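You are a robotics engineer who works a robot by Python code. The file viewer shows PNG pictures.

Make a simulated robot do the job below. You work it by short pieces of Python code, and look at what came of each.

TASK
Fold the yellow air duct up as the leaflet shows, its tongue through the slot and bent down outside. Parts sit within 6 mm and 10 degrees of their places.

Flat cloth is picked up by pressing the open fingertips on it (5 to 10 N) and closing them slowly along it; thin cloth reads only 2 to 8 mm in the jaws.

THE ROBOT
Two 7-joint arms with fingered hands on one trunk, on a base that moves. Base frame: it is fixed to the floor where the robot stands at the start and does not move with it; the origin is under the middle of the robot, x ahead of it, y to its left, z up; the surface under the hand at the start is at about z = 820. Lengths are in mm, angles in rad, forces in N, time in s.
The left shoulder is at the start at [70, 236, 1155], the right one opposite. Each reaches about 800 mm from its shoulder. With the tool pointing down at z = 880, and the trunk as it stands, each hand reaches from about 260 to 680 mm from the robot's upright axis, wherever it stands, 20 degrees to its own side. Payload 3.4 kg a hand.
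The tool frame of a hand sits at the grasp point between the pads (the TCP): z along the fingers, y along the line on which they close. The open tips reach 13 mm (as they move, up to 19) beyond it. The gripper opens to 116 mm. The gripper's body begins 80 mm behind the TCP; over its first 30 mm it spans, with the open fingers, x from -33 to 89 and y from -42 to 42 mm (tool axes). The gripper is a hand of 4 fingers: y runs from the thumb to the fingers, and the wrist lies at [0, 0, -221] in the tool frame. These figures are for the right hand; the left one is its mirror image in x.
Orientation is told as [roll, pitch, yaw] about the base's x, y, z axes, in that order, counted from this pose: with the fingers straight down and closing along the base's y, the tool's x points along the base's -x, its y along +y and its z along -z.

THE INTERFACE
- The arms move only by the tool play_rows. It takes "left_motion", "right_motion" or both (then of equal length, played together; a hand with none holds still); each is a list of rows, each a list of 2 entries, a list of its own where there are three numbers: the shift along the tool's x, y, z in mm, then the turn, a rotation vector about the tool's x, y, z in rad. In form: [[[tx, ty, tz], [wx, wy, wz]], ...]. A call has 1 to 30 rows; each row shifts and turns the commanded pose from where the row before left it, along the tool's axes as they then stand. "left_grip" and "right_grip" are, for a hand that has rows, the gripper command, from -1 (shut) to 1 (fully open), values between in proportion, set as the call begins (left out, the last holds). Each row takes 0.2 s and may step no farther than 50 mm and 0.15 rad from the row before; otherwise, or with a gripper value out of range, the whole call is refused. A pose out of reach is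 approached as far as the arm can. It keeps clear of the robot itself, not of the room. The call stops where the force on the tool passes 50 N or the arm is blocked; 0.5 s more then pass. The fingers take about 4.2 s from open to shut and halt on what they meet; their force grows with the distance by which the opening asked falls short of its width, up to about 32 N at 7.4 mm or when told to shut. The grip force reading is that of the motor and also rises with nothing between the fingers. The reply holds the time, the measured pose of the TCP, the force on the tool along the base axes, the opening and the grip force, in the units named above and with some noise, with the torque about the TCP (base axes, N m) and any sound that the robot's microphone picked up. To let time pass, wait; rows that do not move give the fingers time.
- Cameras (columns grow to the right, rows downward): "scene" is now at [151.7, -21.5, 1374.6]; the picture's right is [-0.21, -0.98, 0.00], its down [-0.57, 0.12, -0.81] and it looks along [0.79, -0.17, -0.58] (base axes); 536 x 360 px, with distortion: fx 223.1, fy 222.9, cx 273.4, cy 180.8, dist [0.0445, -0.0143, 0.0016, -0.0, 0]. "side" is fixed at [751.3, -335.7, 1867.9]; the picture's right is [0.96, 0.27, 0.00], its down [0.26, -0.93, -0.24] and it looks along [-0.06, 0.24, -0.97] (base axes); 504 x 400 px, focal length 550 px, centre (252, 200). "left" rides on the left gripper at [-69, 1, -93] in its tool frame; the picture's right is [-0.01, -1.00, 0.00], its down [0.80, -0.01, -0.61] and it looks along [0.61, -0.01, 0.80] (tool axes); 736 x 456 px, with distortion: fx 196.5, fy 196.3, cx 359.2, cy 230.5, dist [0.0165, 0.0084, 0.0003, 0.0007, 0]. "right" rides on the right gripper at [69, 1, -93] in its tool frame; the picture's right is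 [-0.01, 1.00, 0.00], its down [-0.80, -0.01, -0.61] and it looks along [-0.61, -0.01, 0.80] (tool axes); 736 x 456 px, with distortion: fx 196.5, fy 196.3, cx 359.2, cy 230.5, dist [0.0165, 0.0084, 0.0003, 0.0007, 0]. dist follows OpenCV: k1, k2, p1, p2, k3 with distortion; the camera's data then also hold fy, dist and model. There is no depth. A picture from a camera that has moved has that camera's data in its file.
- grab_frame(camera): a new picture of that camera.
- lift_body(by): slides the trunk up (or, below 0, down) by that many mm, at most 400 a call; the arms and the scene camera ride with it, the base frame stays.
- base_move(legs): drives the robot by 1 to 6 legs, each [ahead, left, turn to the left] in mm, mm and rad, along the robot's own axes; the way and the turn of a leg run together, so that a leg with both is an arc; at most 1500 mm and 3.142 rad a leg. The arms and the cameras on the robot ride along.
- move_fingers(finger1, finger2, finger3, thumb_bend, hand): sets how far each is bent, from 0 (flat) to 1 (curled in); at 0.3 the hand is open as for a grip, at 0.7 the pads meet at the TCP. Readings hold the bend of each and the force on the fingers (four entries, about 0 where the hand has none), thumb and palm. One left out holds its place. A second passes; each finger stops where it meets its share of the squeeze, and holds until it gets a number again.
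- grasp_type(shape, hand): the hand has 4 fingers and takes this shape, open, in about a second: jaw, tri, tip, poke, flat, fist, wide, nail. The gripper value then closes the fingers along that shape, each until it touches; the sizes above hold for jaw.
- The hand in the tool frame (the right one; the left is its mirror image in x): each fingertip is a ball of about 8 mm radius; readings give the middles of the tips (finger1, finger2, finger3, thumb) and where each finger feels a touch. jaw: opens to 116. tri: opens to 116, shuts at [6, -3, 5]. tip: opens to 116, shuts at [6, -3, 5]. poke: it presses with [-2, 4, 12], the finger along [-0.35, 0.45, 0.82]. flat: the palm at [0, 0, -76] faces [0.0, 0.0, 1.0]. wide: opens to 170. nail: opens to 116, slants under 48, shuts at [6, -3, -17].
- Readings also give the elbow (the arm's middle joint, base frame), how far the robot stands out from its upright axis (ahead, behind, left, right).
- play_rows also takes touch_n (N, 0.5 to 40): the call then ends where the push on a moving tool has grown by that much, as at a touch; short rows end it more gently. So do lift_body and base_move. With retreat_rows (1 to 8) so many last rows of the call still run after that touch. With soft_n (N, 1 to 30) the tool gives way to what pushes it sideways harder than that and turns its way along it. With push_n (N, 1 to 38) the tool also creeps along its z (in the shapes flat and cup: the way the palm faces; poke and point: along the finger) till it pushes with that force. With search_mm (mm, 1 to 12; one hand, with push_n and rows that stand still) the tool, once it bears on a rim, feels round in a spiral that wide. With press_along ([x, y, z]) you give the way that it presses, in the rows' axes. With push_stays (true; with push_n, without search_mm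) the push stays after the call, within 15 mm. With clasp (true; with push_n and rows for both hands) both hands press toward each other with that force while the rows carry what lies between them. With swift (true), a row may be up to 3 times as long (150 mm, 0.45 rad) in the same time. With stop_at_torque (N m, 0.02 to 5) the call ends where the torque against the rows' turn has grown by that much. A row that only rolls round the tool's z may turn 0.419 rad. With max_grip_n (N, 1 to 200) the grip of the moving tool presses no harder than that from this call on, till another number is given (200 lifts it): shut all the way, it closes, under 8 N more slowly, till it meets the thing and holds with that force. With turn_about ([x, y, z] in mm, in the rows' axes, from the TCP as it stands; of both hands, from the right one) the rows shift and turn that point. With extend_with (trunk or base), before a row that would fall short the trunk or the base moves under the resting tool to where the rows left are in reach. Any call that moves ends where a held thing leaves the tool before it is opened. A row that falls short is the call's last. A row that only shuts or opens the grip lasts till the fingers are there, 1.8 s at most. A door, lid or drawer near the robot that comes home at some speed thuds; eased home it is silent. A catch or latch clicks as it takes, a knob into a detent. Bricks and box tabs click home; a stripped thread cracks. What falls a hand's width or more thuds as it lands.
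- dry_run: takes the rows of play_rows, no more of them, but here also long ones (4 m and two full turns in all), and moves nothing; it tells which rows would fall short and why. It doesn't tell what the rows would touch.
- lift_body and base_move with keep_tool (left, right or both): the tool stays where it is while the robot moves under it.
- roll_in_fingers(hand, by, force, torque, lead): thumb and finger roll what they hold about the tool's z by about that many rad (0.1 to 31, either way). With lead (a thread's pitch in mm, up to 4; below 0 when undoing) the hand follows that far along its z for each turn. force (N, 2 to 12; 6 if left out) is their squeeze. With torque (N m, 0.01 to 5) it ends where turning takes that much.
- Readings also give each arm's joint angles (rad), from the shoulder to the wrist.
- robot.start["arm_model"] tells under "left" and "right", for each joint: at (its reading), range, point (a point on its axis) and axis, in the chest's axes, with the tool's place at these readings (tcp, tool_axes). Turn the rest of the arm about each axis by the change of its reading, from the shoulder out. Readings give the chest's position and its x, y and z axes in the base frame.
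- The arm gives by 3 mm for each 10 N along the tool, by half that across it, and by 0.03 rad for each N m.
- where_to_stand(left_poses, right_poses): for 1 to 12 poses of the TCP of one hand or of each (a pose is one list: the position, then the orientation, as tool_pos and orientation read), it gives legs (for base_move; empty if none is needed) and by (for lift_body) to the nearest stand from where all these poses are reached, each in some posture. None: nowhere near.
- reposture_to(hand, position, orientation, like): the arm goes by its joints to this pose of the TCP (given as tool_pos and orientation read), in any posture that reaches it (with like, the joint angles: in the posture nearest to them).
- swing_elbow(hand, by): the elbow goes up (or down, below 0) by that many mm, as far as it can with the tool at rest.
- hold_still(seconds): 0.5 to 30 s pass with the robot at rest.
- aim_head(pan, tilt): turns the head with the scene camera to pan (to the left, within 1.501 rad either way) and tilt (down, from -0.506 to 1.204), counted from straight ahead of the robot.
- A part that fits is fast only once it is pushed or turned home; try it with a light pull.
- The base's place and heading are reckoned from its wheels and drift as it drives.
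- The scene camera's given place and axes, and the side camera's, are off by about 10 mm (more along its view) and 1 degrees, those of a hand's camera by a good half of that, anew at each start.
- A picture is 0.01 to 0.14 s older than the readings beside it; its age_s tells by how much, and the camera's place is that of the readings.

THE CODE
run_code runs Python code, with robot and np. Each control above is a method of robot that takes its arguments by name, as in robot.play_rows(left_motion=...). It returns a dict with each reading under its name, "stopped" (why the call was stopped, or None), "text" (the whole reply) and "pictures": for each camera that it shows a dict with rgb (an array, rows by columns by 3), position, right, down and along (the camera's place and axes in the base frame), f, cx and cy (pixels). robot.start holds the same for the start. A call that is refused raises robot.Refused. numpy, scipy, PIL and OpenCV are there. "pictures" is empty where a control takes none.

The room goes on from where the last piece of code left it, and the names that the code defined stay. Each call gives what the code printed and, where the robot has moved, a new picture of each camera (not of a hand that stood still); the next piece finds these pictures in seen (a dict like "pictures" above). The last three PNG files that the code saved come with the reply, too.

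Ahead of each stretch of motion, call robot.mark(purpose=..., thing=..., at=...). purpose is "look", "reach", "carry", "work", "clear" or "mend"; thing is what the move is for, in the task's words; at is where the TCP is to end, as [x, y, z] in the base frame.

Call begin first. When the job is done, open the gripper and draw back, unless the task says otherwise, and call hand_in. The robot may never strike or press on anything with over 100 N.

Request:
begin()

```text
The code runs in /workdir/runs/start0.
t: 0.0
left_tool_pos: [510.1, 161.8, 999.3]
left_orientation: [0.0, 0.0, 0.001]
left_contact_force: [0.1, 0.1, -0.2]
left_torque: [-0.01, 0.0, 0.01]
left_opening: 115.7
left_finger_force: 0.2
left_shape: jaw
left_bend: [0.3, 0.3, 0.3, 0.3]
left_finger forces: [0.0, 0.0, 0.0, 0.0, 0.1, 0.0]
left_fingertips: [[-19.2, 65.4, 4.8], [19.0, 66.0, 5.7], [19.2, -66.2, 6.0], [-19.4, -66.6, 4.5]]
left_joint angles: [1.447, 0.627, -1.203, 1.576, -1.676, 1.864, -0.656]
left_elbow: [305.9, 376.5, 1137.6]
right_tool_pos: [367.5, -183.1, 1020.7]
right_orientation: [0.002, 0.0, 0.0]
right_contact_force: [-0.1, 0.1, 0.8]
right_torque: [0.0, -0.04, 0.04]
right_opening: 115.9
right_finger_force: 0.0
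right_shape: jaw
right_bend: [0.3, 0.3, 0.3, 0.3]
right_finger forces: [0.0, 0.0, 0.1, 0.0, 0.1, 0.1]
right_fingertips: [[18.3, 65.3, 5.7], [-18.5, 65.7, 4.8], [-18.8, -66.0, 4.4], [19.3, -66.7, 4.2]]
right_joint angles: [1.25, 0.892, -0.915, 2.204, -1.497, 2.011, 2.834]
right_elbow: [257.4, -434.3, 1113.9]
trunk travel left (down, up): [-662.0, 278.0]
robot x, y, heading: [1.3, 3.3, -0.001]
stands out: [606.0, 263.0, 449.0, 507.0]
chest position: [1.9, 0.8, 1155.7]
chest axes: [[1.0, 0.0, -0.0029], [0.0, 1.0, 0.0002], [0.0029, -0.0002, 1.0]]
head pan, tilt: [-0.215, 0.621]
at 0 s; pictures: scene, right, left, side
```

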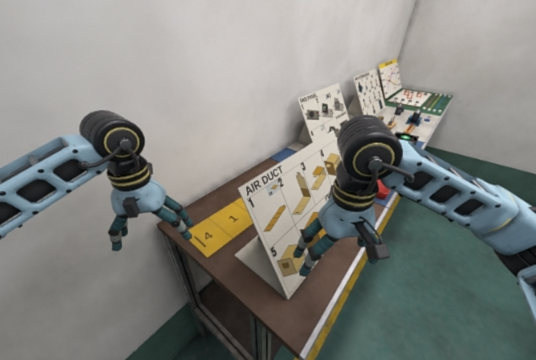

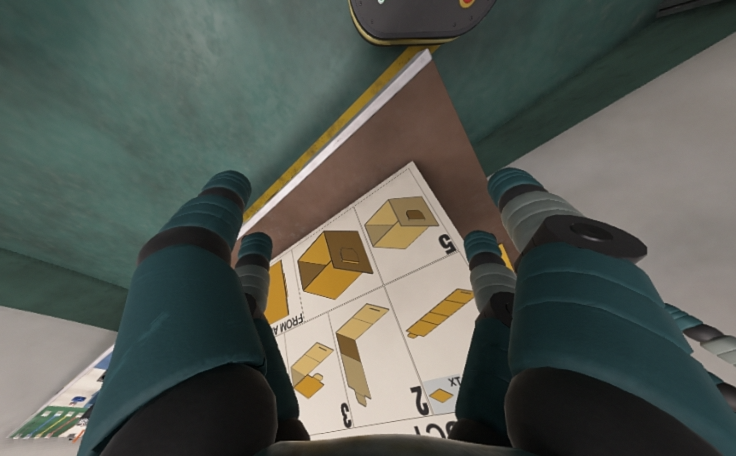

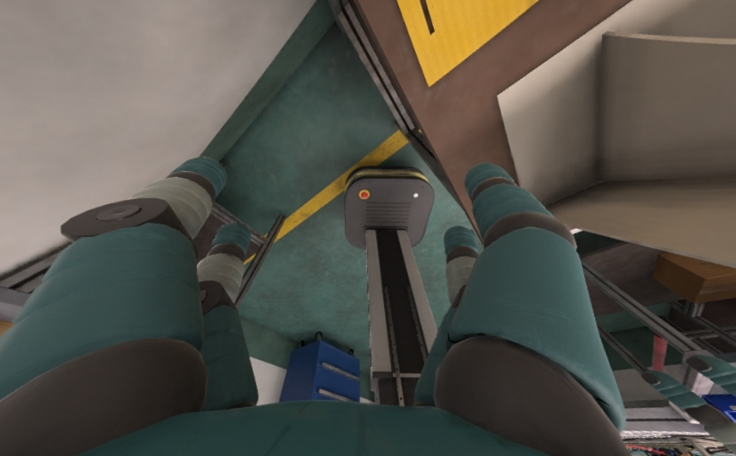

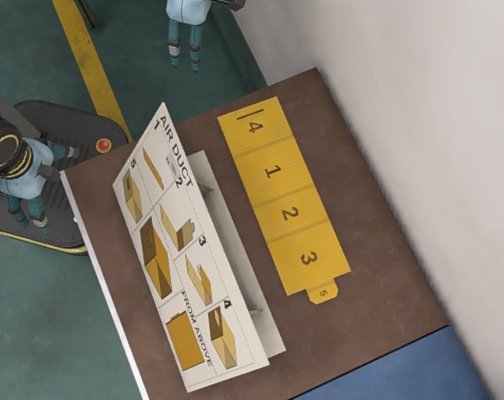

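```python
from PIL import Image
import cv2
print(robot.start.keys())
P=robot.start['pictures']
for k,v in P.items():
    print(k,{a:(b if a!='rgb' else b.shape) for a,b in v.items()})
def up(rgb,box,s,name,rot=0):
    im=Image.fromarray(rgb).crop(box); im=im.resize((int(im.width*s),int(im.height*s)),Image.LANCZOS)
    if rot: im=im.rotate(rot,expand=True,resample=Image.BICUBIC)
    im.save(name)
up(P['side']['rgb'],(90,60,400,400),3.5,'a.png')
up(P['right']['rgb'],(240,140,520,456),4,'b.png',180)
up(P['scene']['rgb'],(140,50,460,360),3.5,'c.png')
print(robot.start['arm_model'])
```

```text
dict_keys(['stopped', 'text', 't', 'left_tool_pos', 'left_orientation', 'left_contact_force', 'left_torque', 'left_opening', 'left_finger_force', 'left_shape', 'left_bend', 'left_finger forces', 'left_fingertips', 'left_joint angles', 'left_elbow', 'right_tool_pos', 'right_orientation', 'right_contact_force', 'right_torque', 'right_opening', 'right_finger_force', 'right_shape', 'right_bend', 'right_finger forces', 'right_fingertips', 'right_joint angles', 'right_elbow', 'trunk travel left (down, up)', 'robot x, y, heading', 'stands out', 'chest position', 'chest axes', 'head pan, tilt', 'pictures', 'arm_model'])
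scene {'position': array([ 151.7,  -21.5, 1374.6]), 'right': array([-2.126e-01, -9.771e-01,  4.000e-04]), 'down': array([-0.5713,  0.124 , -0.8113]), 'along': array([ 0.7927, -0.1727, -0.5846]), 'f': 223.1, 'cx': 273.4, 'cy': 180.8, 'fy': 222.9, 'dist': array([ 0.0445, -0.0143,  0.0016, -0.    ,  0.    ]), 'model': 'radial', 'age_s': 0.031, 'rgb': (360, 536, 3)}
right {'position': array([ 299.5, -182.6, 1115.1]), 'right': array([ 9.2e-03,  1.0e+00, -4.0e-04]), 'down': array([ 0.7958, -0.0071,  0.6054]), 'along': array([ 0.6054, -0.006 , -0.7959]), 'f': 196.5, 'cx': 359.2, 'cy': 230.5, 'fy': 196.3, 'dist': array([0.0165, 0.0084, 0.0003, 0.0007, 0.    ]), 'model': 'radial', 'age_s': 0.016, 'rgb': (456, 736, 3)}
left {'position': array([ 579.8,  162. , 1092.5]), 'right': array([ 9.3e-03, -1.0e+00,  4.0e-04]), 'down': array([-0.7942, -0.0072,  0.6076]), 'along': array([-0.6076, -0.006 , -0.7942]), 'f': 196.5, 'cx': 359.2, 'cy': 230.5, 'fy': 196.3, 'dist': array([0.0165, 0.0084, 0.0003, 0.0007, 0.    ]), 'model': 'radial', 'age_s': 0.021, 'rgb': (456, 736, 3)}
side {'position': array([ 751.3, -335.7, 1867.9]), 'right': array([0.9641, 0.2655, 0.    ]), 'down': array([ 0.2575, -0.9349, -0.2443]), 'along': array([-0.0649,  0.2355, -0.9697]), 'f': 549.5, 'cx': 252.0, 'cy': 200.0, 'age_s': 0.056, 'rgb': (400, 504, 3)}
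{'left': {'at': [1.4474, 0.6264, -1.20236, 1.57551, -1.67517, 1.86471, -0.65572], 'range': [[-1.15192, 2.96706], [-0.40143, 2.56563], [-2.56563, 2.56563], [0.03491, 2.51327], [-2.86234, 2.86234], [-2.00713, 2.00713], [-3.00197, 3.00197]], 'point': [[66.7, 169.4, 0.2], [66.7, 236.3, 0.2], [132.7, 284.4, -7.8], [303.4, 375.0, -18.1], [383.1, 318.0, 7.6], [503.4, 161.5, 67.9], [503.6, 161.5, 12.9]], 'axis': [[0.0, -1.0, 0.0002], [0.1202, 0.0002, 0.9927], [-0.8043, -0.5862, 0.0975], [0.0975, -0.292, -0.9514], [-0.5825, 0.7584, -0.2925], [0.7924, 0.61, 0.0035], [-0.0045, 0.0001, 1.0]], 'slides': [False, False, False, False, False, False, False], 'tcp': [504.4, 161.5, -153.5], 'tool_axes': [[-1.0, -0.0002, -0.0045], [-0.0002, 1.0, -0.0001], [0.0045, -0.0001, -1.0]]}, 'right': {'at': [1.25018, 0.89134, -0.91543, 2.2047, -1.49767, 2.01027, 2.83389], 'range': [[-1.15192, 2.96706], [-0.40143, 2.56563], [-2.56563, 2.56563], [0.03491, 2.51327], [-2.86234, 2.86234], [-2.00713, 2.00713], [-3.00197, 3.00197]], 'point': [[66.7, -168.9, 0.3], [66.7, -235.8, 0.3], [115.6, -299.7, -15.8], [252.2, -434.3, -42.3], [305.6, -360.1, 1.3], [361.7, -182.2, 89.5], [362.0, -182.1, 34.5]], 'axis': [[0.0, -1.0, 0.0002], [-0.3125, -0.0002, -0.9499], [0.5968, -0.778, -0.1962], [-0.2026, -0.3827, 0.9014], [0.272, 0.8622, 0.4273], [-0.953, 0.3029, -0.0046], [0.005, 0.0005, -1.0]], 'slides': [False, False, False, False, False, False, False], 'tcp': [362.8, -182.1, -132.0], 'tool_axes': [[-1.0, 0.0001, -0.005], [0.0001, 1.0, 0.0005], [0.005, 0.0005, -1.0]]}}
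at 0 s; pictures: a.png, b.png, c.png
```

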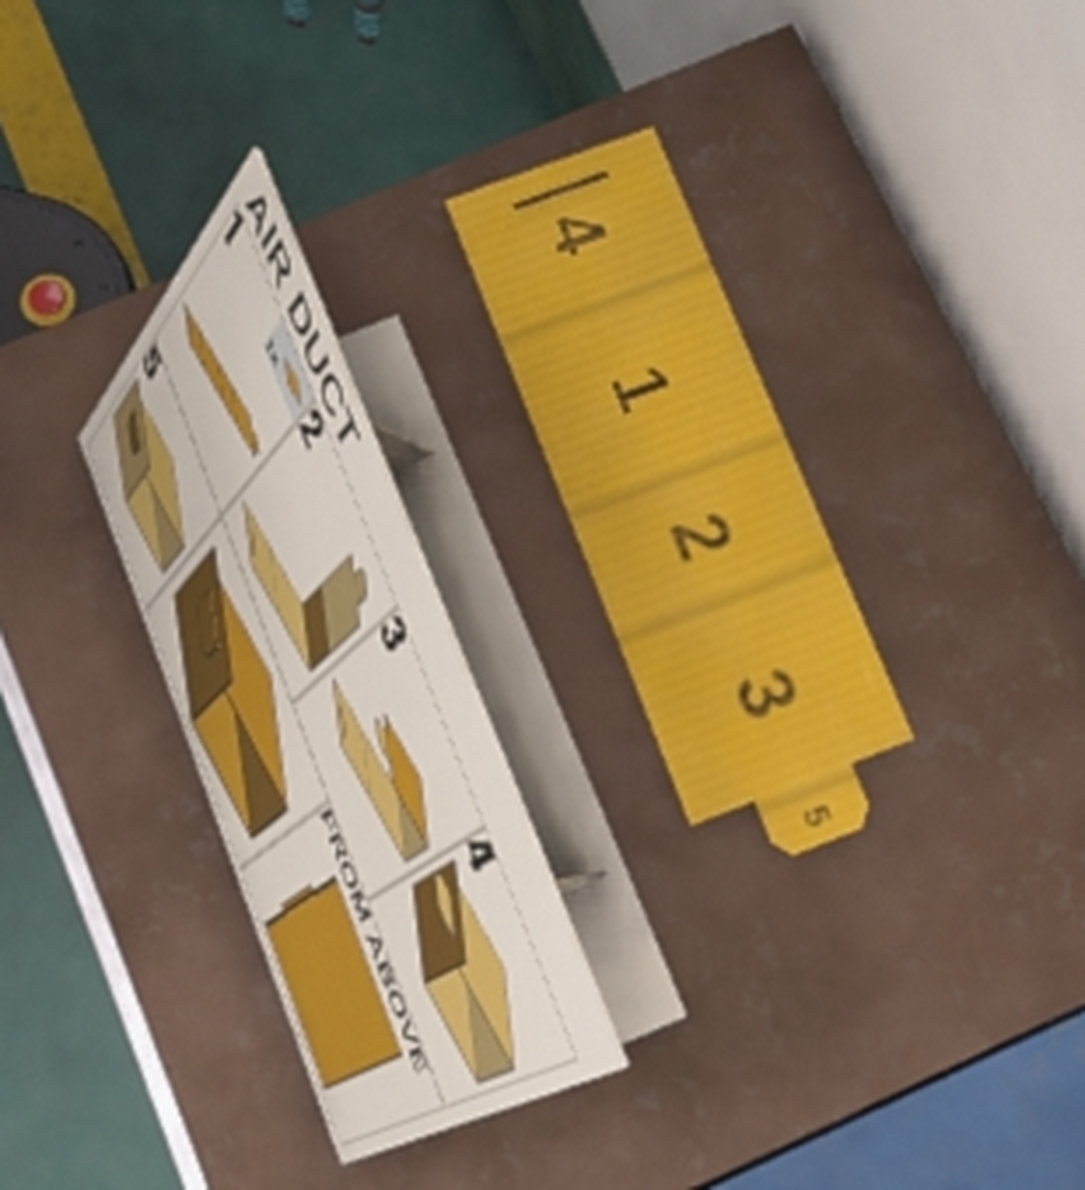

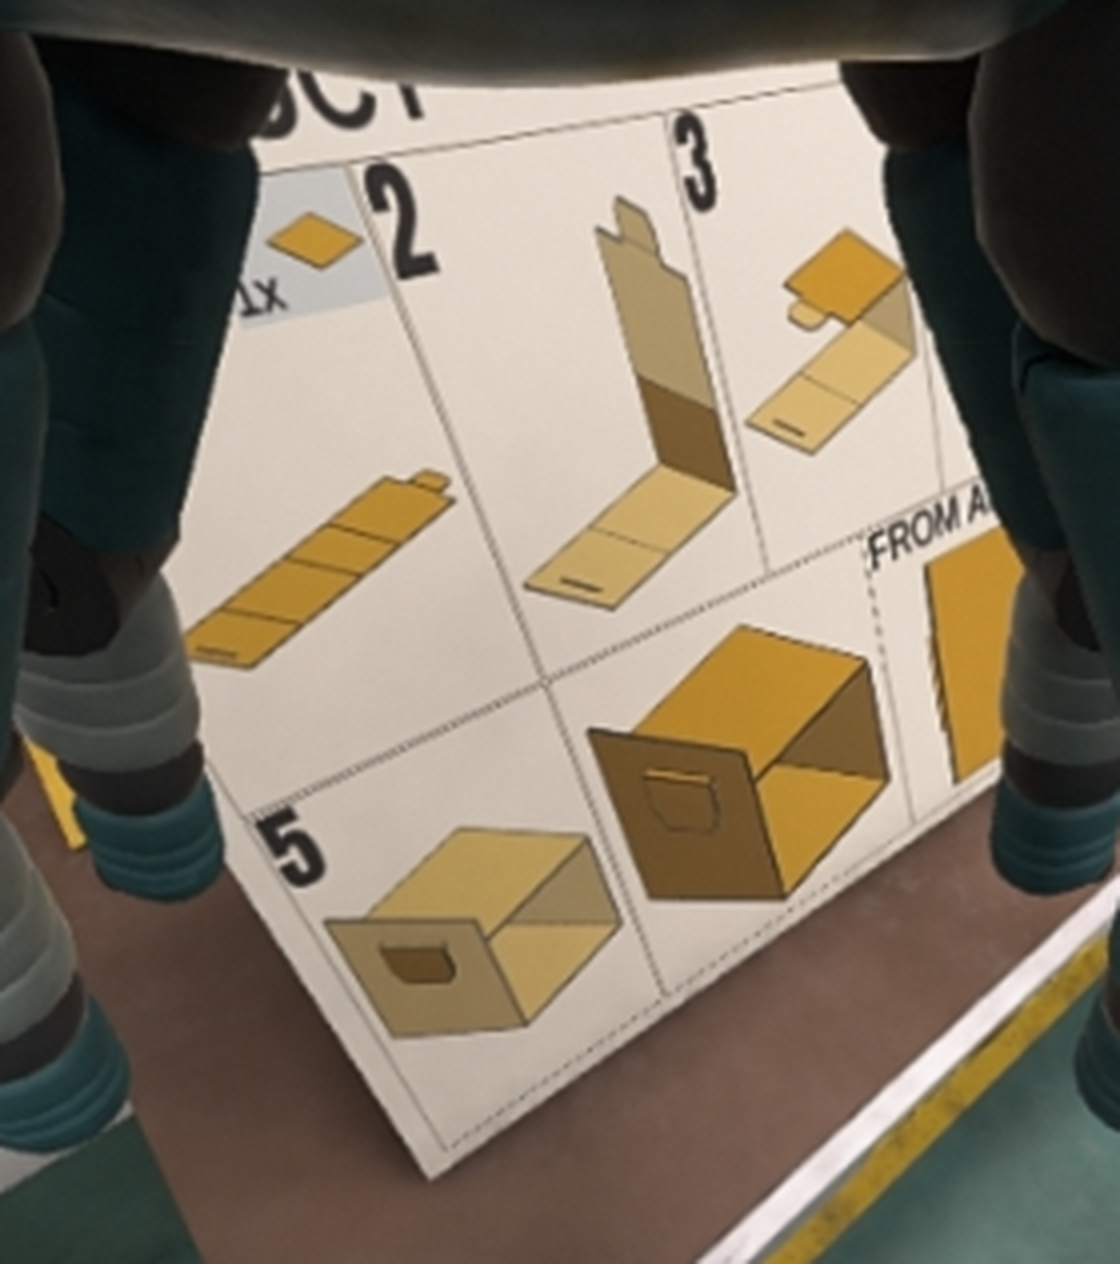

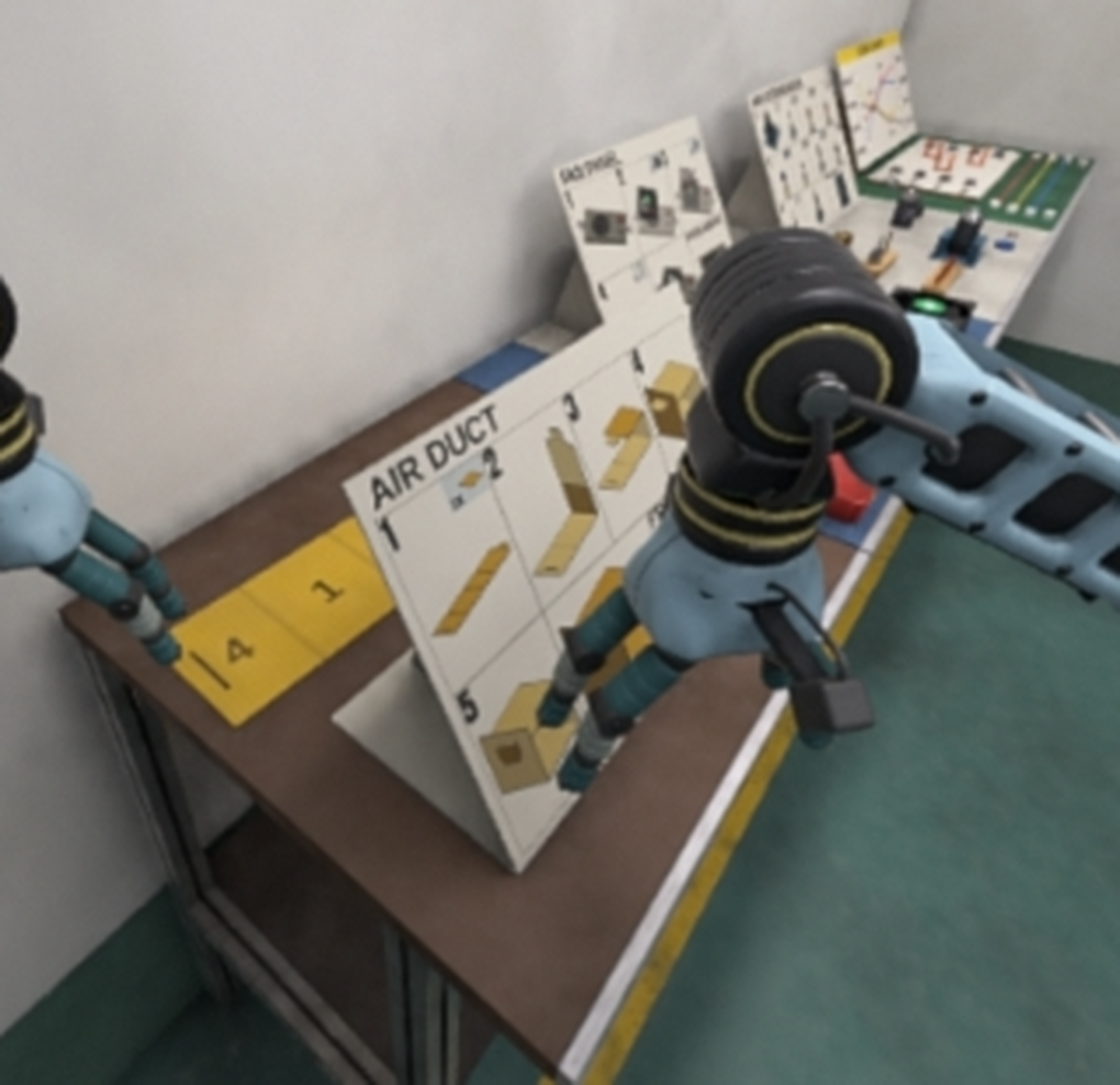

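```python
np.set_printoptions(precision=1,suppress=True,linewidth=160)
def ray(c,uv):
    K=np.array([[c['f'],0,c['cx']],[0,c.get('fy',c['f']),c['cy']],[0,0,1.]])
    d=np.array(c.get('dist',np.zeros(5)),float)
    n=cv2.undistortPoints(np.array([[uv]],float),K,d)[0,0]
    r=n[0]*c['right']+n[1]*c['down']+c['along']
    return r/np.linalg.norm(r)
def onz(c,uv,z):
    r=ray(c,uv); p=c['position']; return p+r*(z-p[2])/r[2]
def proj(c,X):
    X=np.atleast_2d(np.array(X,float))-c['position']
    Q=np.stack([X@c['right'],X@c['down'],X@c['along']],1)
    K=np.array([[c['f'],0,c['cx']],[0,c.get('fy',c['f']),c['cy']],[0,0,1.]])
    d=np.array(c.get('dist',np.zeros(5)),float)
    return cv2.projectPoints(Q,np.zeros(3),np.zeros(3),K,d)[0][:,0]
def tri(obs):
    A=np.zeros((3,3));b=np.zeros(3)
    for c,uv in obs:
        r=ray(c,uv);M=np.eye(3)-np.outer(r,r);A+=M;b+=M@c['position']
    X=np.linalg.solve(A,b)
    res=[np.linalg.norm(np.cross(X-c['position'],ray(c,uv))) for c,uv in obs]
    return X,np.array(res)
S=P['side'];C=P['scene'];L=P['left'];Rr=P['right']
sa=lambda x,y:(90+x/3.5-.5,60+y/3.5-.5)
sc=lambda x,y:(140+x/3.5-.5,50+y/3.5-.5)
print('blank corner',tri([(S,sa(446,200)),(C,sc(235,724)),(L,(429,86))]))
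print('blank corner',tri([(S,sa(446,200)),(C,sc(235,724))]))
print('table corner',tri([(S,sa(795,25)),(C,sc(62,610))]))
print('stand foot corner',tri([(S,sa(398,316)),(C,sc(333,717)),(L,(497,95))]))
print('leaf top left',tri([(S,sa(256,146)),(C,sc(345,484))]))
print('leaf bot left',tri([(S,sa(78,438)),(C,sc(519,874)),(Rr,(412,161))]))
print('leaf top right',tri([(S,sa(629,1063)),(C,sc(680,278))]))
pts={'A':(446,200),'B':(654,127),'slot1':(515,208),'slot2':(607,175),'f41a':(503,337),'f41b':(712,265),'f12a':(572,515),'f12b':(785,438),'f23a':(620,640),'f23b':(836,558),'Ea':(693,826),'Eb':(914,740),'t0a':(754,802),'t0b':(855,763),'t1a':(770,843),'t1b':(870,803),'t2a':(795,856),'t2b':(864,829),'tab1':(795,25),'tab2':(0,345),'foot1':(398,316),'foot2':(687,1016),'lb1':(78,438),'lb2':(343,1164),'tend':(1085,1010),'tend2':(700,1188)}
for k,v in pts.items(): print(k,onz(S,sa(*v),821))
print(onz(S,(60,172),820),onz(S,(449,325),820))
```

```text
blank corner (array([571.9,  78. , 822. ]), array([11.1,  6.7,  7.2]))
blank corner (array([568.6,  71.8, 832.6]), array([7.1, 7.1]))
table corner (array([735.6, 234. , 828.2]), array([5.2, 5.2]))
stand foot corner (array([564. ,   0.2, 819. ]), array([8.5, 6.2, 5.2]))
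leaf top left (array([ 526.7,  -30.5, 1090.5]), array([2.5, 2.5]))
leaf bot left (array([ 403.8, -114.9,  824.1]), array([10.6,  8.7, 13. ]))
leaf top right (array([ 783. , -360.4, 1086.1]), array([0.8, 0.8]))
A [565.5  68.8 821. ]
B [670.8 145.7 821. ]
slot1 [605.7  74.7 821. ]
slot2 [652.  108.9 821. ]
f41a [620.6  -3.3 821. ]
f41b [725.2  71.  821. ]
f12a [686.5 -93.9 821. ]
f12b [790.8 -18.8 821. ]
f23a [ 730.8 -155.1  821. ]
f23b [834.7 -78.6 821. ]
Ea [ 794.9 -242.4  821. ]
Eb [ 899.2 -165.8  821. ]
t0a [ 823.4 -221.3  821. ]
t0b [ 871.1 -186.4  821. ]
t1a [ 837.  -240.2  821. ]
t1b [ 883.9 -205.2  821. ]
t2a [ 851.5 -243.3  821. ]
t2b [ 883.9 -219.6  821. ]
tab1 [735.2 231.9 821. ]
tab2 [344.4 -84.4 821. ]
foot1 [559.   -7.1 821. ]
foot2 [ 816.5 -338.7  821. ]
lb1 [ 405.4 -124.9  821. ]
lb2 [ 663.9 -457.2  821. ]
tend [1017.5 -280.3  821. ]
tend2 [ 844.4 -419.6  821. ]
[ 297.1 -127.3  820. ] [1098.1 -215.1  820. ]
at 0 s; pictures: none, as the robot has not moved
```

```python
def grab(cam,n=6):
    acc=None
    for i in range(n):
        r=robot.grab_frame(camera=cam); c=r['pictures'][cam]
        acc=c['rgb'].astype(float) if acc is None else acc+c['rgb']
    c=dict(c); c['rgbf']=acc/n; c['rgb']=np.clip(acc/n+.5,0,255).astype(np.uint8); return c
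S0=grab('side',10);C0=grab('scene',10);L0=grab('left',6);R0=grab('right',6)
up(S0['rgb'],(200,80,380,320),5,'a.png')
up(C0['rgb'],(150,170,290,280),8,'b.png')
up(L0['rgb'],(330,0,600,150),4.5,'c.png')
import time
```

```text
at 0 s; pictures: a.png, b.png, c.png
```

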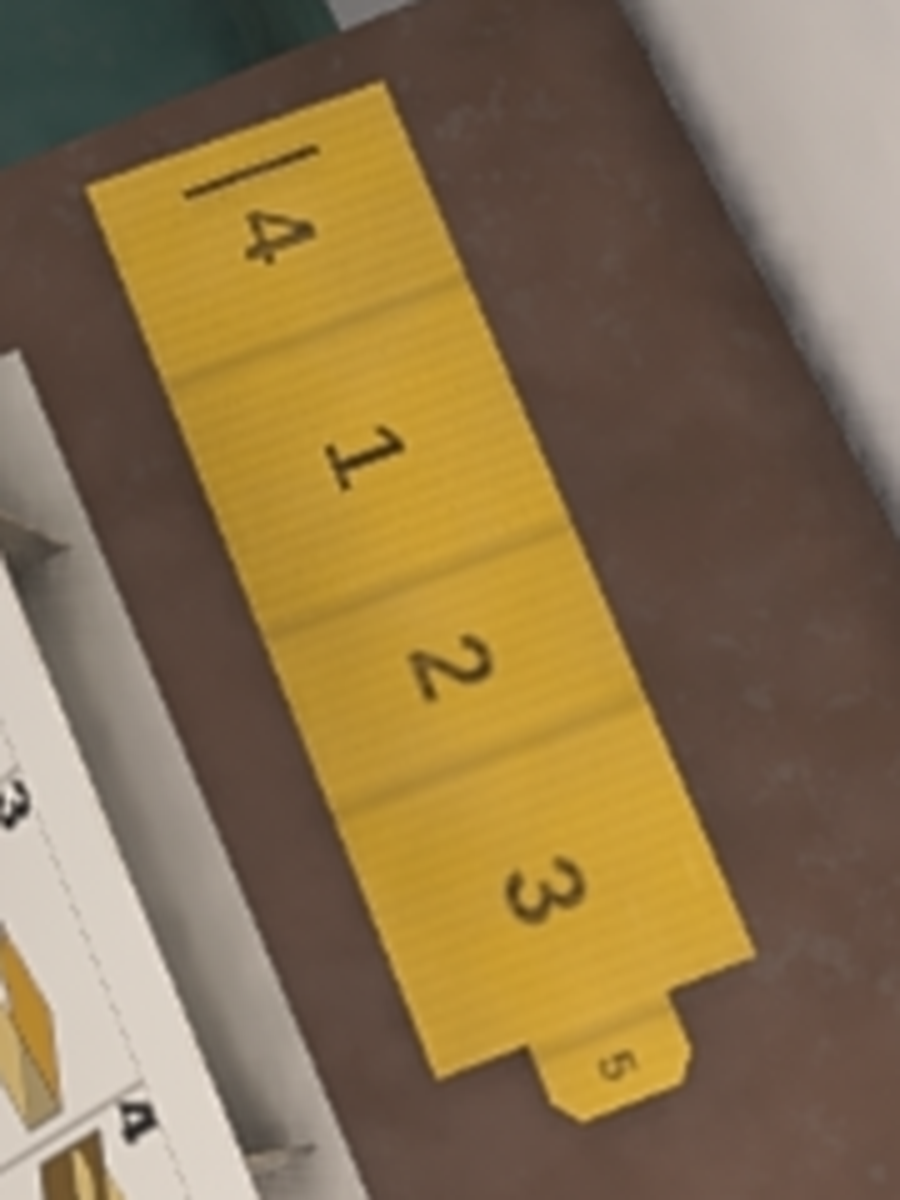

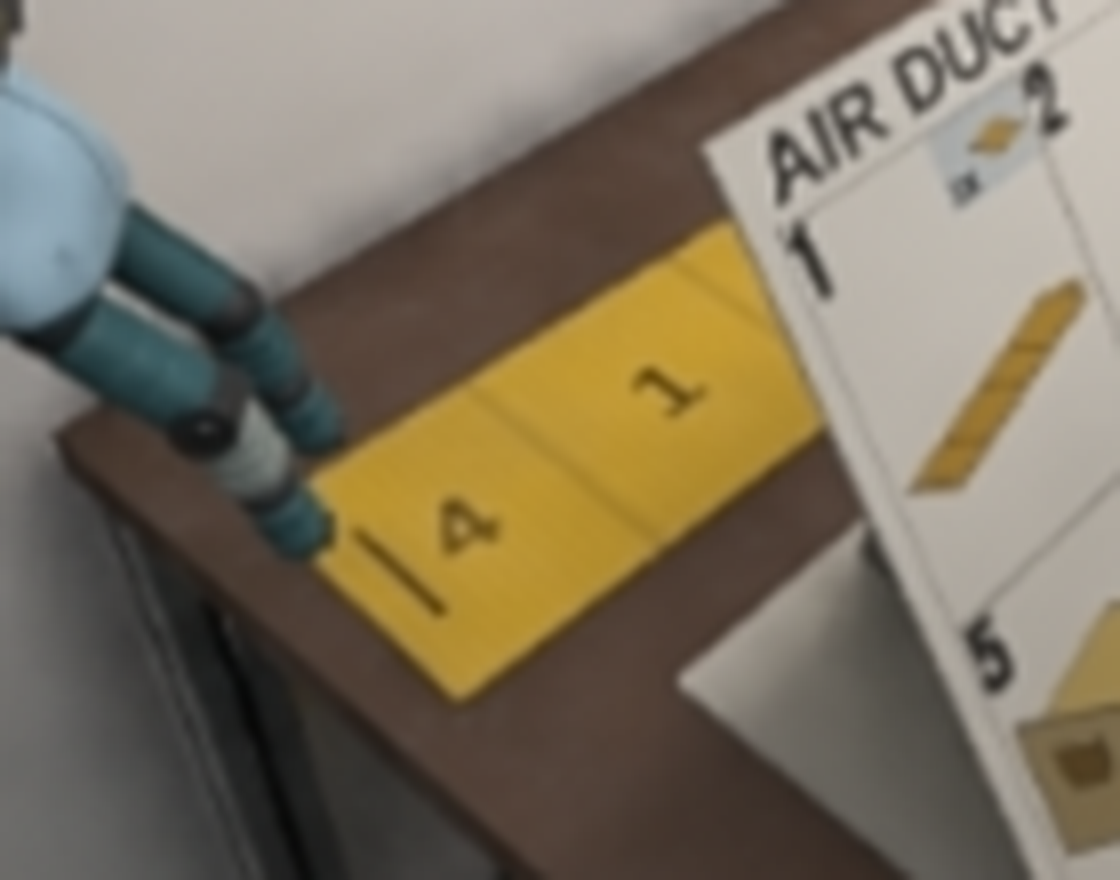

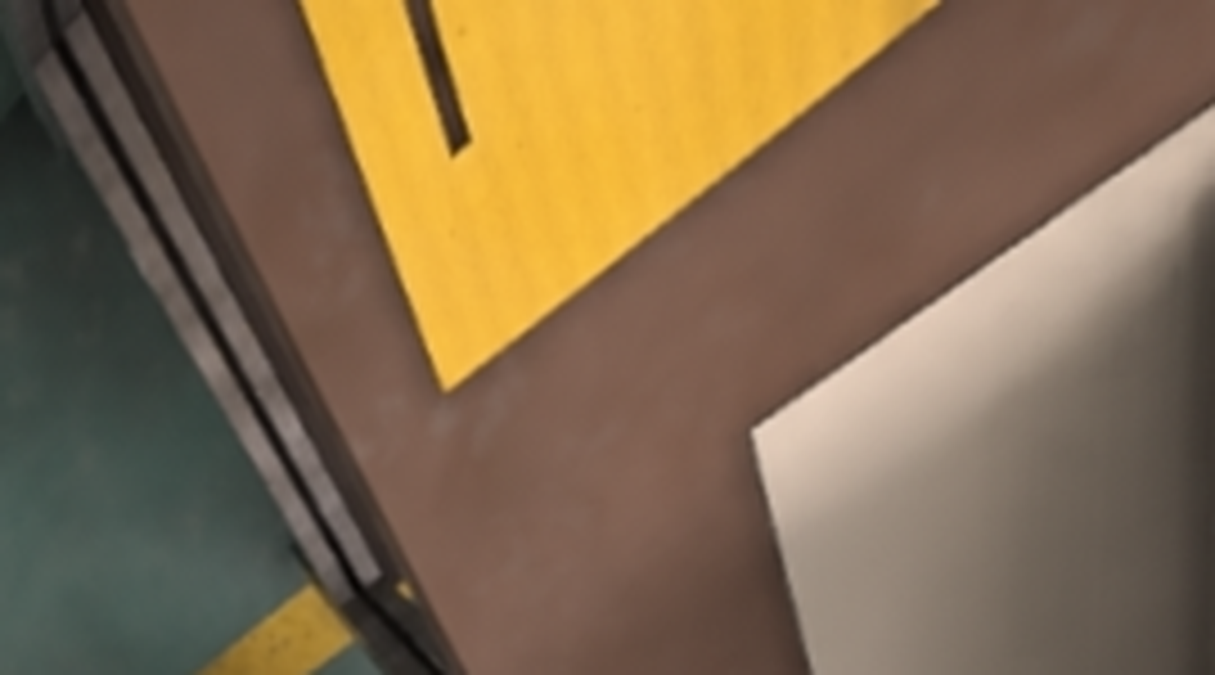

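```python
s5=lambda x,y:(200+x/5-.5,80+y/5-.5)
pp={'A':(84,187),'B':(384,80),'s1':(186,195),'s2':(318,149),'f41a':(166,386),'f41b':(467,279),'f12a':(266,636),'f12b':(573,524),'f23a':(336,814),'f23b':(645,697),'Ea':(438,1081),'Eb':(756,956),'t0a':(527,1047),'t0b':(669,991),'ta':(533,1061),'tb':(675,1005),'t1a':(551,1106),'t1b':(693,1048),'t2a':(582,1124),'t2b':(685,1084)}
W={k:onz(S0,s5(*v),822) for k,v in pp.items()}
U=(W['Ea']+W['Eb']-W['A']-W['B']);U/=np.linalg.norm(U);V=np.array([-U[1],U[0],0]);Z=np.array([0,0,1.])
O=(W['A']+W['B'])/2; O[2]=0
print(O,np.degrees(np.arctan2(U[1],U[0])))
def b_(X): X=np.array(X,float)-O; return np.array([X@U,X@V,X[2]])
def w_(u,v,z): return O+u*U+v*V+z*Z
for k in W: print(k,b_(W[k]))
for k in ['tab1','tab2','foot1','foot2','lb1','lb2','tend','tend2']: print(k,b_(onz(S,sa(*pts[k]),820)))
print(b_(onz(S,(60,172),820)),b_(onz(S,(449,325),820)), b_([0,0,0]),b_([526.7,-30.5,1090.5]),b_([783,-360.4,1086]))
def ortho(c,o,a,b,n,m,key='rgb'):
    ii,jj=np.meshgrid(np.arange(n),np.arange(m))
    X=o+ii[...,None]*a+jj[...,None]*b
    Q=X-c['position']; x=Q@c['right'];y=Q@c['down'];z=Q@c['along']
    ok=z>1; z=np.where(ok,z,1); x=x/z;y=y/z
    d=c.get('dist',np.zeros(5)); r2=x*x+y*y; k=1+d[0]*r2+d[1]*r2*r2
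    ok&=r2<(2.3 if d[1]<0 else 6)
    xd=x*k+2*d[2]*x*y+d[3]*(r2+2*x*x); yd=y*k+d[2]*(r2+2*y*y)+2*d[3]*x*y
    mx=np.where(ok,c['f']*xd+c['cx'],-10).astype(np.float32); my=np.where(ok,c.get('fy',c['f'])*yd+c['cy'],-10).astype(np.float32)
    return cv2.remap(c[key],mx,my,cv2.INTER_CUBIC)
ims=[]
for c in (S0,C0,L0,R0):
    im=ortho(c,w_(-1800,600,0),4*U,-4*V,600,500).copy()
    for u in range(-1500,600,500): cv2.line(im,((u+1800)//4,0),((u+1800)//4,500),(255,0,0) if u==0 else (255,255,255),1)
    for v in range(-1000,600,500): cv2.line(im,(0,(600-v)//4),(600,(600-v)//4),(255,0,0) if v==0 else (255,255,255),1)
    ims.append(im)
Image.fromarray(np.vstack([np.hstack(ims[:2]),np.hstack(ims[2:])])).save('a.png')
src=np.float32([sa(256,146),sa(629,1063),sa(343,1164),sa(78,438)]);dst=np.float32([[0,0],[1260,0],[1260,900],[0,900]])
Image.fromarray(cv2.warpPerspective(S0['rgb'],cv2.getPerspectiveTransform(src,dst),(1260,900),flags=cv2.INTER_CUBIC)).save('b.png')
up(L0['rgb'],(0,0,736,456),2,'c.png')
```

```text
[617.6 106.7   0. ] -53.63239164551911
A [  0.1 -65.9 822. ]
B [ -0.1  65.9 822. ]
s1 [ 18.3 -28.2 822. ]
s2 [ 18.7  29.4 822. ]
f41a [ 92.1 -64.5 822. ]
f41b [ 93.   65.1 822. ]
f12a [202.6 -64.  822. ]
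f12b [203.5  65.7 822. ]
f23a [278. -64. 822.]
f23b [278.1  65.  822. ]
Ea [386.4 -65.2 822. ]
Eb [386.   65.2 822. ]
t0a [386.6 -29.1 822. ]
t0b [386.4  29.1 822. ]
ta [392.3 -29.  822. ]
tb [392.1  29.2 822. ]
t1a [410.1 -29.1 822. ]
t1b [409.4  29.2 822. ]
t2a [420.4 -20.7 822. ]
t2b [420.6  21.1 822. ]
tab1 [-31.6 169.3 820. ]
tab2 [  -8.6 -333.5  820. ]
foot1 [  56.5 -114.6  820. ]
foot2 [ 476.7 -103.9  820. ]
lb1 [  60.3 -308.3  820. ]
lb2 [ 481.6 -297.2  820. ]
tend [548.8  92.8 820. ]
tend2 [ 558.4 -129.4  820. ]
[  -1.6 -396.8  820. ] [544.  196.1 820. ] [-280.3 -560.6    0. ] [  56.6 -154.6 1090.5] [ 474.2 -143.8 1086. ]
at 0 s; pictures: a.png, b.png, c.png
```

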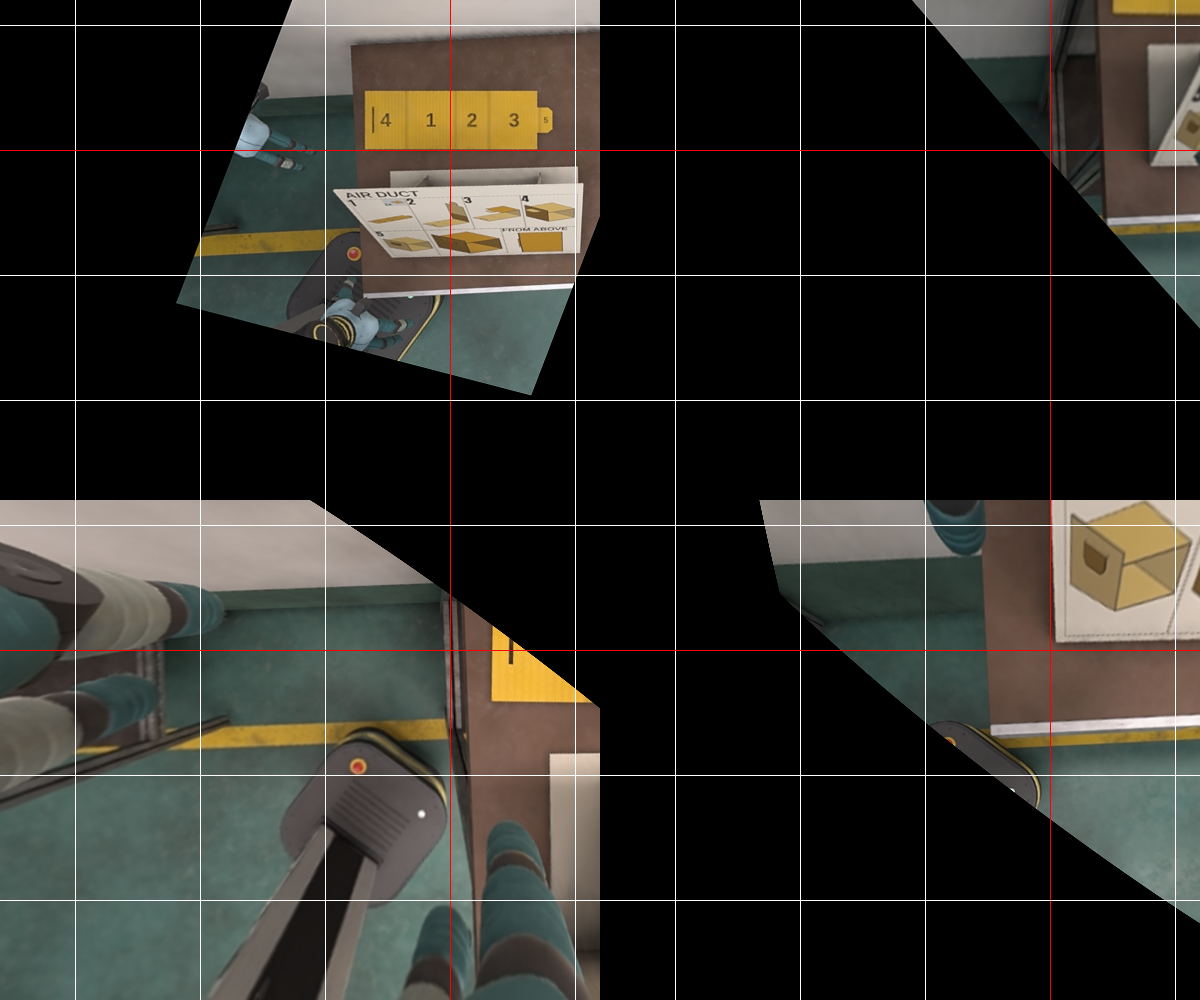

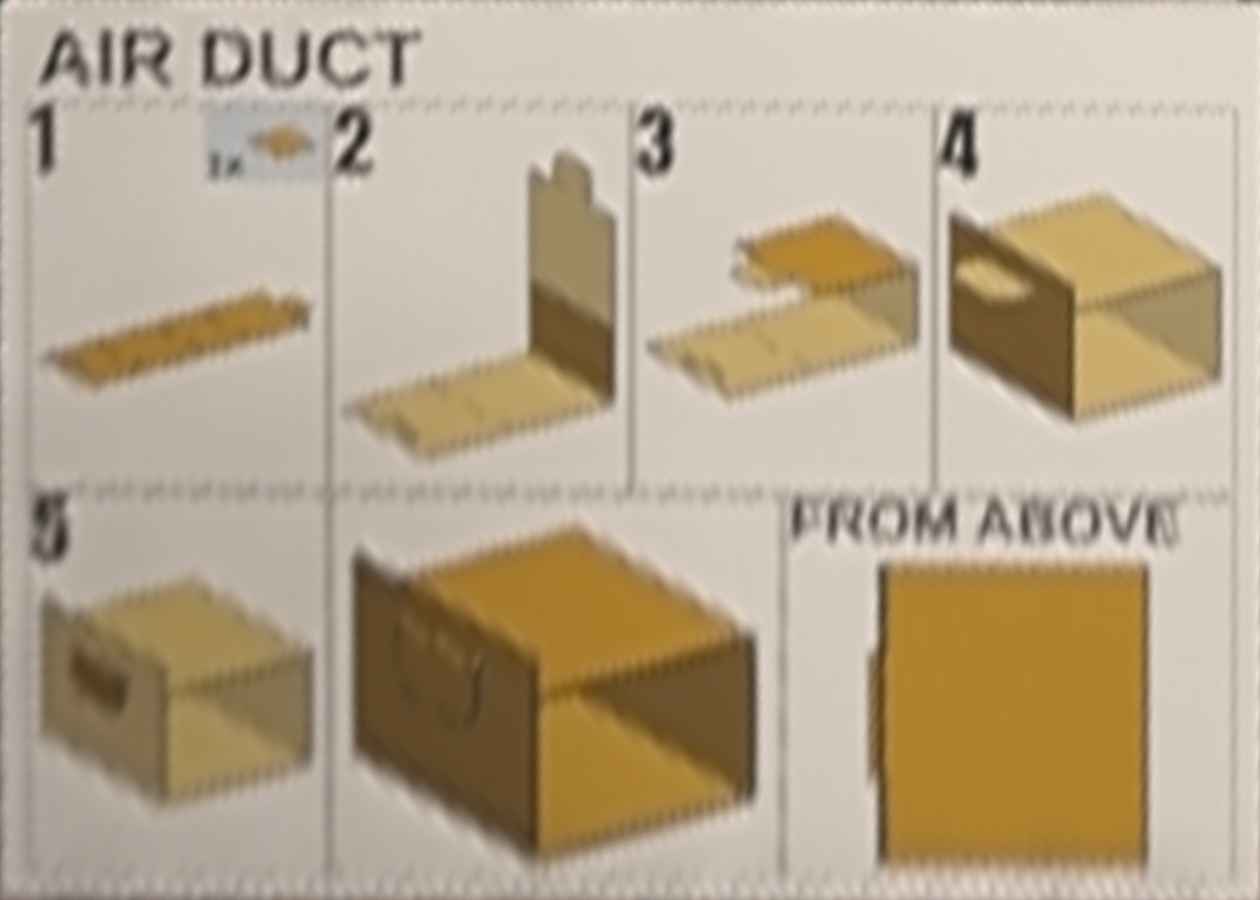

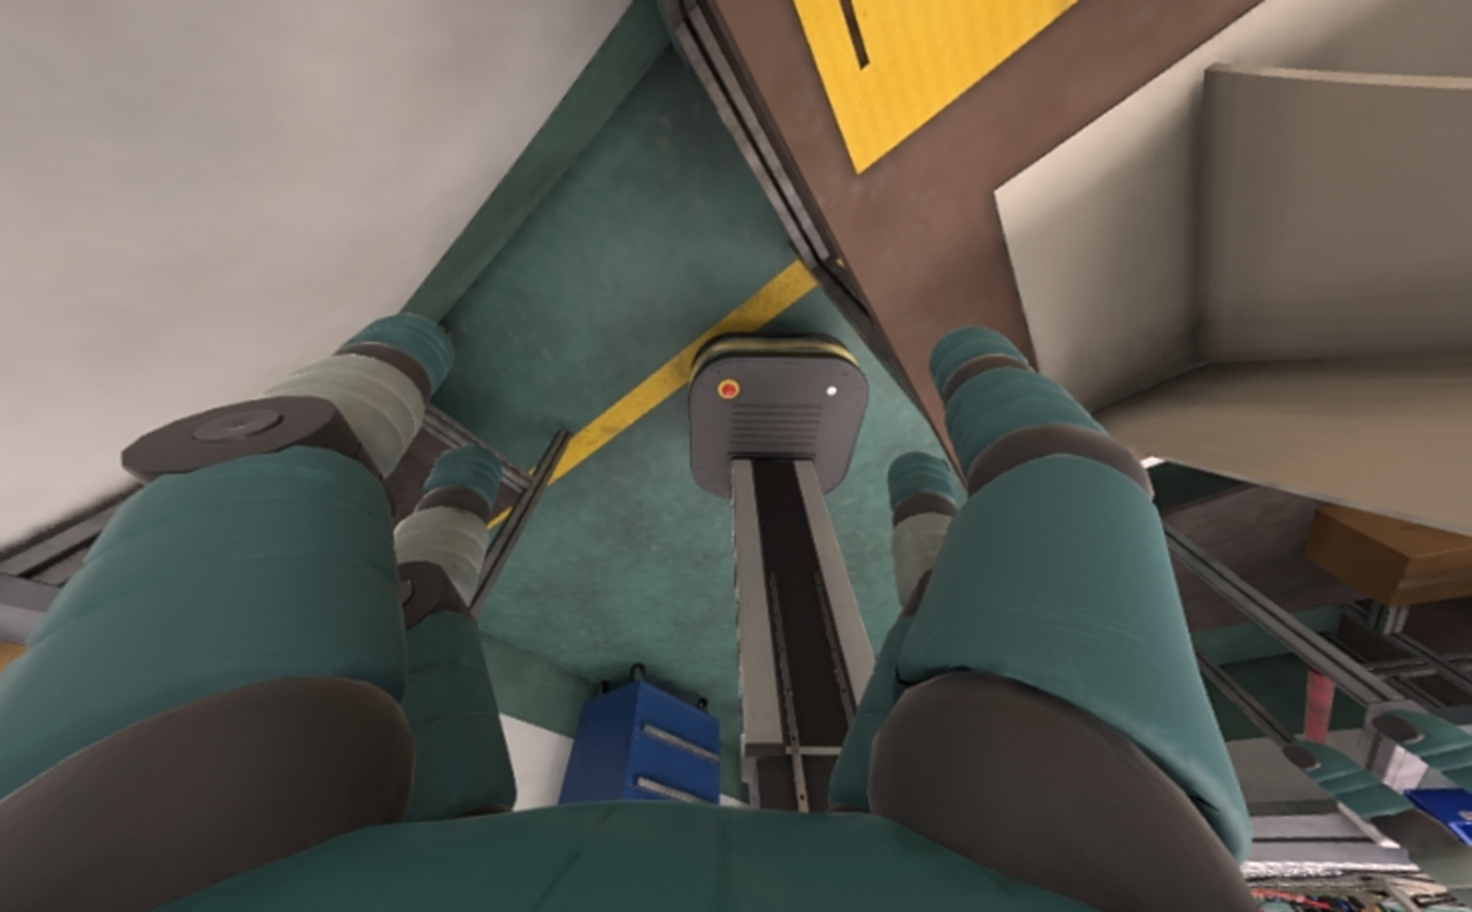

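```python
from scipy.spatial.transform import Rotation as Ro
from scipy.optimize import least_squares
AM=robot.start['arm_model']
R00=np.diag([-1.,1,-1])
def o2R(o): return Ro.from_euler('xyz',o).as_matrix()@R00
def R2o(R): return Ro.from_matrix(R@R00.T).as_euler('xyz')
def rot(a,t):
    a=np.array(a,float);a/=np.linalg.norm(a);K=np.array([[0,-a[2],a[1]],[a[2],0,-a[0]],[-a[1],a[0],0]]);return np.eye(3)+np.sin(t)*K+(1-np.cos(t))*K@K
def fk(h,q):
    m=AM[h];R=np.eye(3);t=np.zeros(3);pts=[];axs=[]
    for i in range(7):
        p=np.array(m['point'][i]);pts.append(R@p+t);axs.append(R@np.array(m['axis'][i]))
        Ri=rot(m['axis'][i],q[i]-m['at'][i]); t=t+R@(p-Ri@p); R=R@Ri
    return R@np.array(m['tcp'])+t,R@np.array(m['tool_axes']).T,np.array(pts),np.array(axs)
np.set_printoptions(precision=2)
for h in ('left','right'):
    p,R,pts_,ax=fk(h,np.zeros(7));print(h,p,R.T,pts_,ax,sep='\n')
def iks(h,p,R,n=40,seed=0):
    rg=np.array(AM[h]['range']);rs=np.random.RandomState(seed);out=[]
    def f(q):
        a,B,_,_=fk(h,q);return np.r_[(a-p)/200,Ro.from_matrix(B@R.T).as_rotvec()]
    for i in range(n):
        s=least_squares(f,rs.uniform(rg[:,0],rg[:,1]),bounds=(rg[:,0],rg[:,1]),max_nfev=40)
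        if s.cost<1e-6: out.append((s.x,fk(h,s.x)[2][3]))
    return sorted(out,key=lambda a:(a[0][5]>0,a[1][2]))
def fr(z,x):
    z=np.array(z,float);z/=np.linalg.norm(z);x=np.array(x,float);x=x-z*(x@z);x/=np.linalg.norm(x);return np.stack([x,np.cross(z,x),z],1)
for q,e in iks('left',np.array([440,45,-100]),fr([0,-1,0],[0,0,-1]),30): print(q,e)
r=robot.grab_frame(camera='side');print(r.keys());print(r['text'])
r=robot.dry_run(left_motion=[[[0,0,-50],[0,0,0]]]);print(r)
```

```text
left
[  69.07  236.09 -798.24]
[[ 0.  1. -0.]
 [ 1. -0.  0.]
 [ 0. -0. -1.]]
[[  66.7   169.4     0.2 ]
 [  66.71  236.3     0.19]
 [  66.95  236.28  -81.87]
 [  96.1   236.25 -273.19]
 [  67.74  236.26 -370.44]
 [  68.38  236.15 -576.84]
 [  68.58  236.17 -631.84]]
[[ 0. -1.  0.]
 [ 1.  0.  0.]
 [-0.  0.  1.]
 [ 0. -1.  0.]
 [-0.  0.  1.]
 [ 0. -1.  0.]
 [-0.  0.  1.]]
right
[  68.78 -236.22 -798.17]
[[-0.  1. -0.]
 [ 1.  0.  0.]
 [ 0. -0. -1.]]
[[  66.7  -168.9     0.3 ]
 [  66.69 -235.8     0.31]
 [  66.89 -235.92  -81.75]
 [  96.18 -235.93 -273.11]
 [  67.76 -236.05 -370.33]
 [  68.3  -236.16 -576.66]
 [  68.39 -236.18 -631.66]]
[[ 0. -1.  0.]
 [-1. -0. -0.]
 [ 0. -0. -1.]
 [ 0. -1.  0.]
 [ 0. -0. -1.]
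 [ 0. -1.  0.]
 [ 0. -0. -1.]]
[ 0.32  0.42 -0.18  1.88  1.93 -1.29  0.55] [ 174.48  341.9  -229.66]
[ 0.61  0.9  -0.71  1.88  2.49 -0.89  0.22] [ 191.17  438.45 -138.53]
[ 0.62  0.9  -0.72  1.88  2.5  -0.89  0.22] [ 191.39  439.   -137.52]
[ 1.67  1.04 -2.01  1.88 -2.83 -0.8  -0.5 ] [228.1  458.84   5.13]
[ 1.72  1.03 -2.06  1.88 -2.8  -0.8  -0.53] [229.78 457.41  10.97]
[-0.91  2.53  0.34  1.88 -2.11 -1.12 -0.99] [264.91 384.54 119.93]
[ 0.33  0.42 -0.18  1.88 -1.21  1.28 -2.6 ] [ 174.57  342.6  -229.3 ]
[ 0.34  0.49 -0.24  1.88 -1.15  1.22 -2.62] [ 175.65  359.28 -220.28]
[ 0.43  0.71 -0.44  1.88 -0.92  1.04 -2.74] [ 181.63  404.57 -184.41]
[ 0.65  0.93 -0.77  1.88 -0.6   0.88 -2.96] [ 193.11  442.76 -130.18]
[ 1.17  1.07 -1.41  1.88 -0.11  0.78  2.96] [211.43 463.27 -55.81]
[ 1.22  1.08 -1.47  1.88 -0.07  0.77  2.93] [213.09 463.68 -49.5 ]
[ 1.48  1.07 -1.78  1.88  0.14  0.78  2.77] [221.39 462.81 -18.85]
[ 1.55  1.06 -1.86  1.88  0.2   0.78  2.72] [223.71 461.76 -10.52]
dict_keys(['stopped', 'text', 'taken', 'pictures'])
taken
{'stopped': None, 'text': 'every row is in reach\nleft fingertips at the last pose, as now bent (base frame): [[528.0, 227.0, 1045.0], [490.0, 227.0, 1045.0], [490.0, 95.0, 1045.0], [528.0, 95.0, 1044.0]]', 'every row is in reach': '', 'left fingertips at the last pose, as now bent (base frame)': [[528.0, 227.0, 1045.0], [490.0, 227.0, 1045.0], [490.0, 95.0, 1045.0], [528.0, 95.0, 1044.0]], 'pictures': {}}
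at 0 s; pictures: scene, side
```

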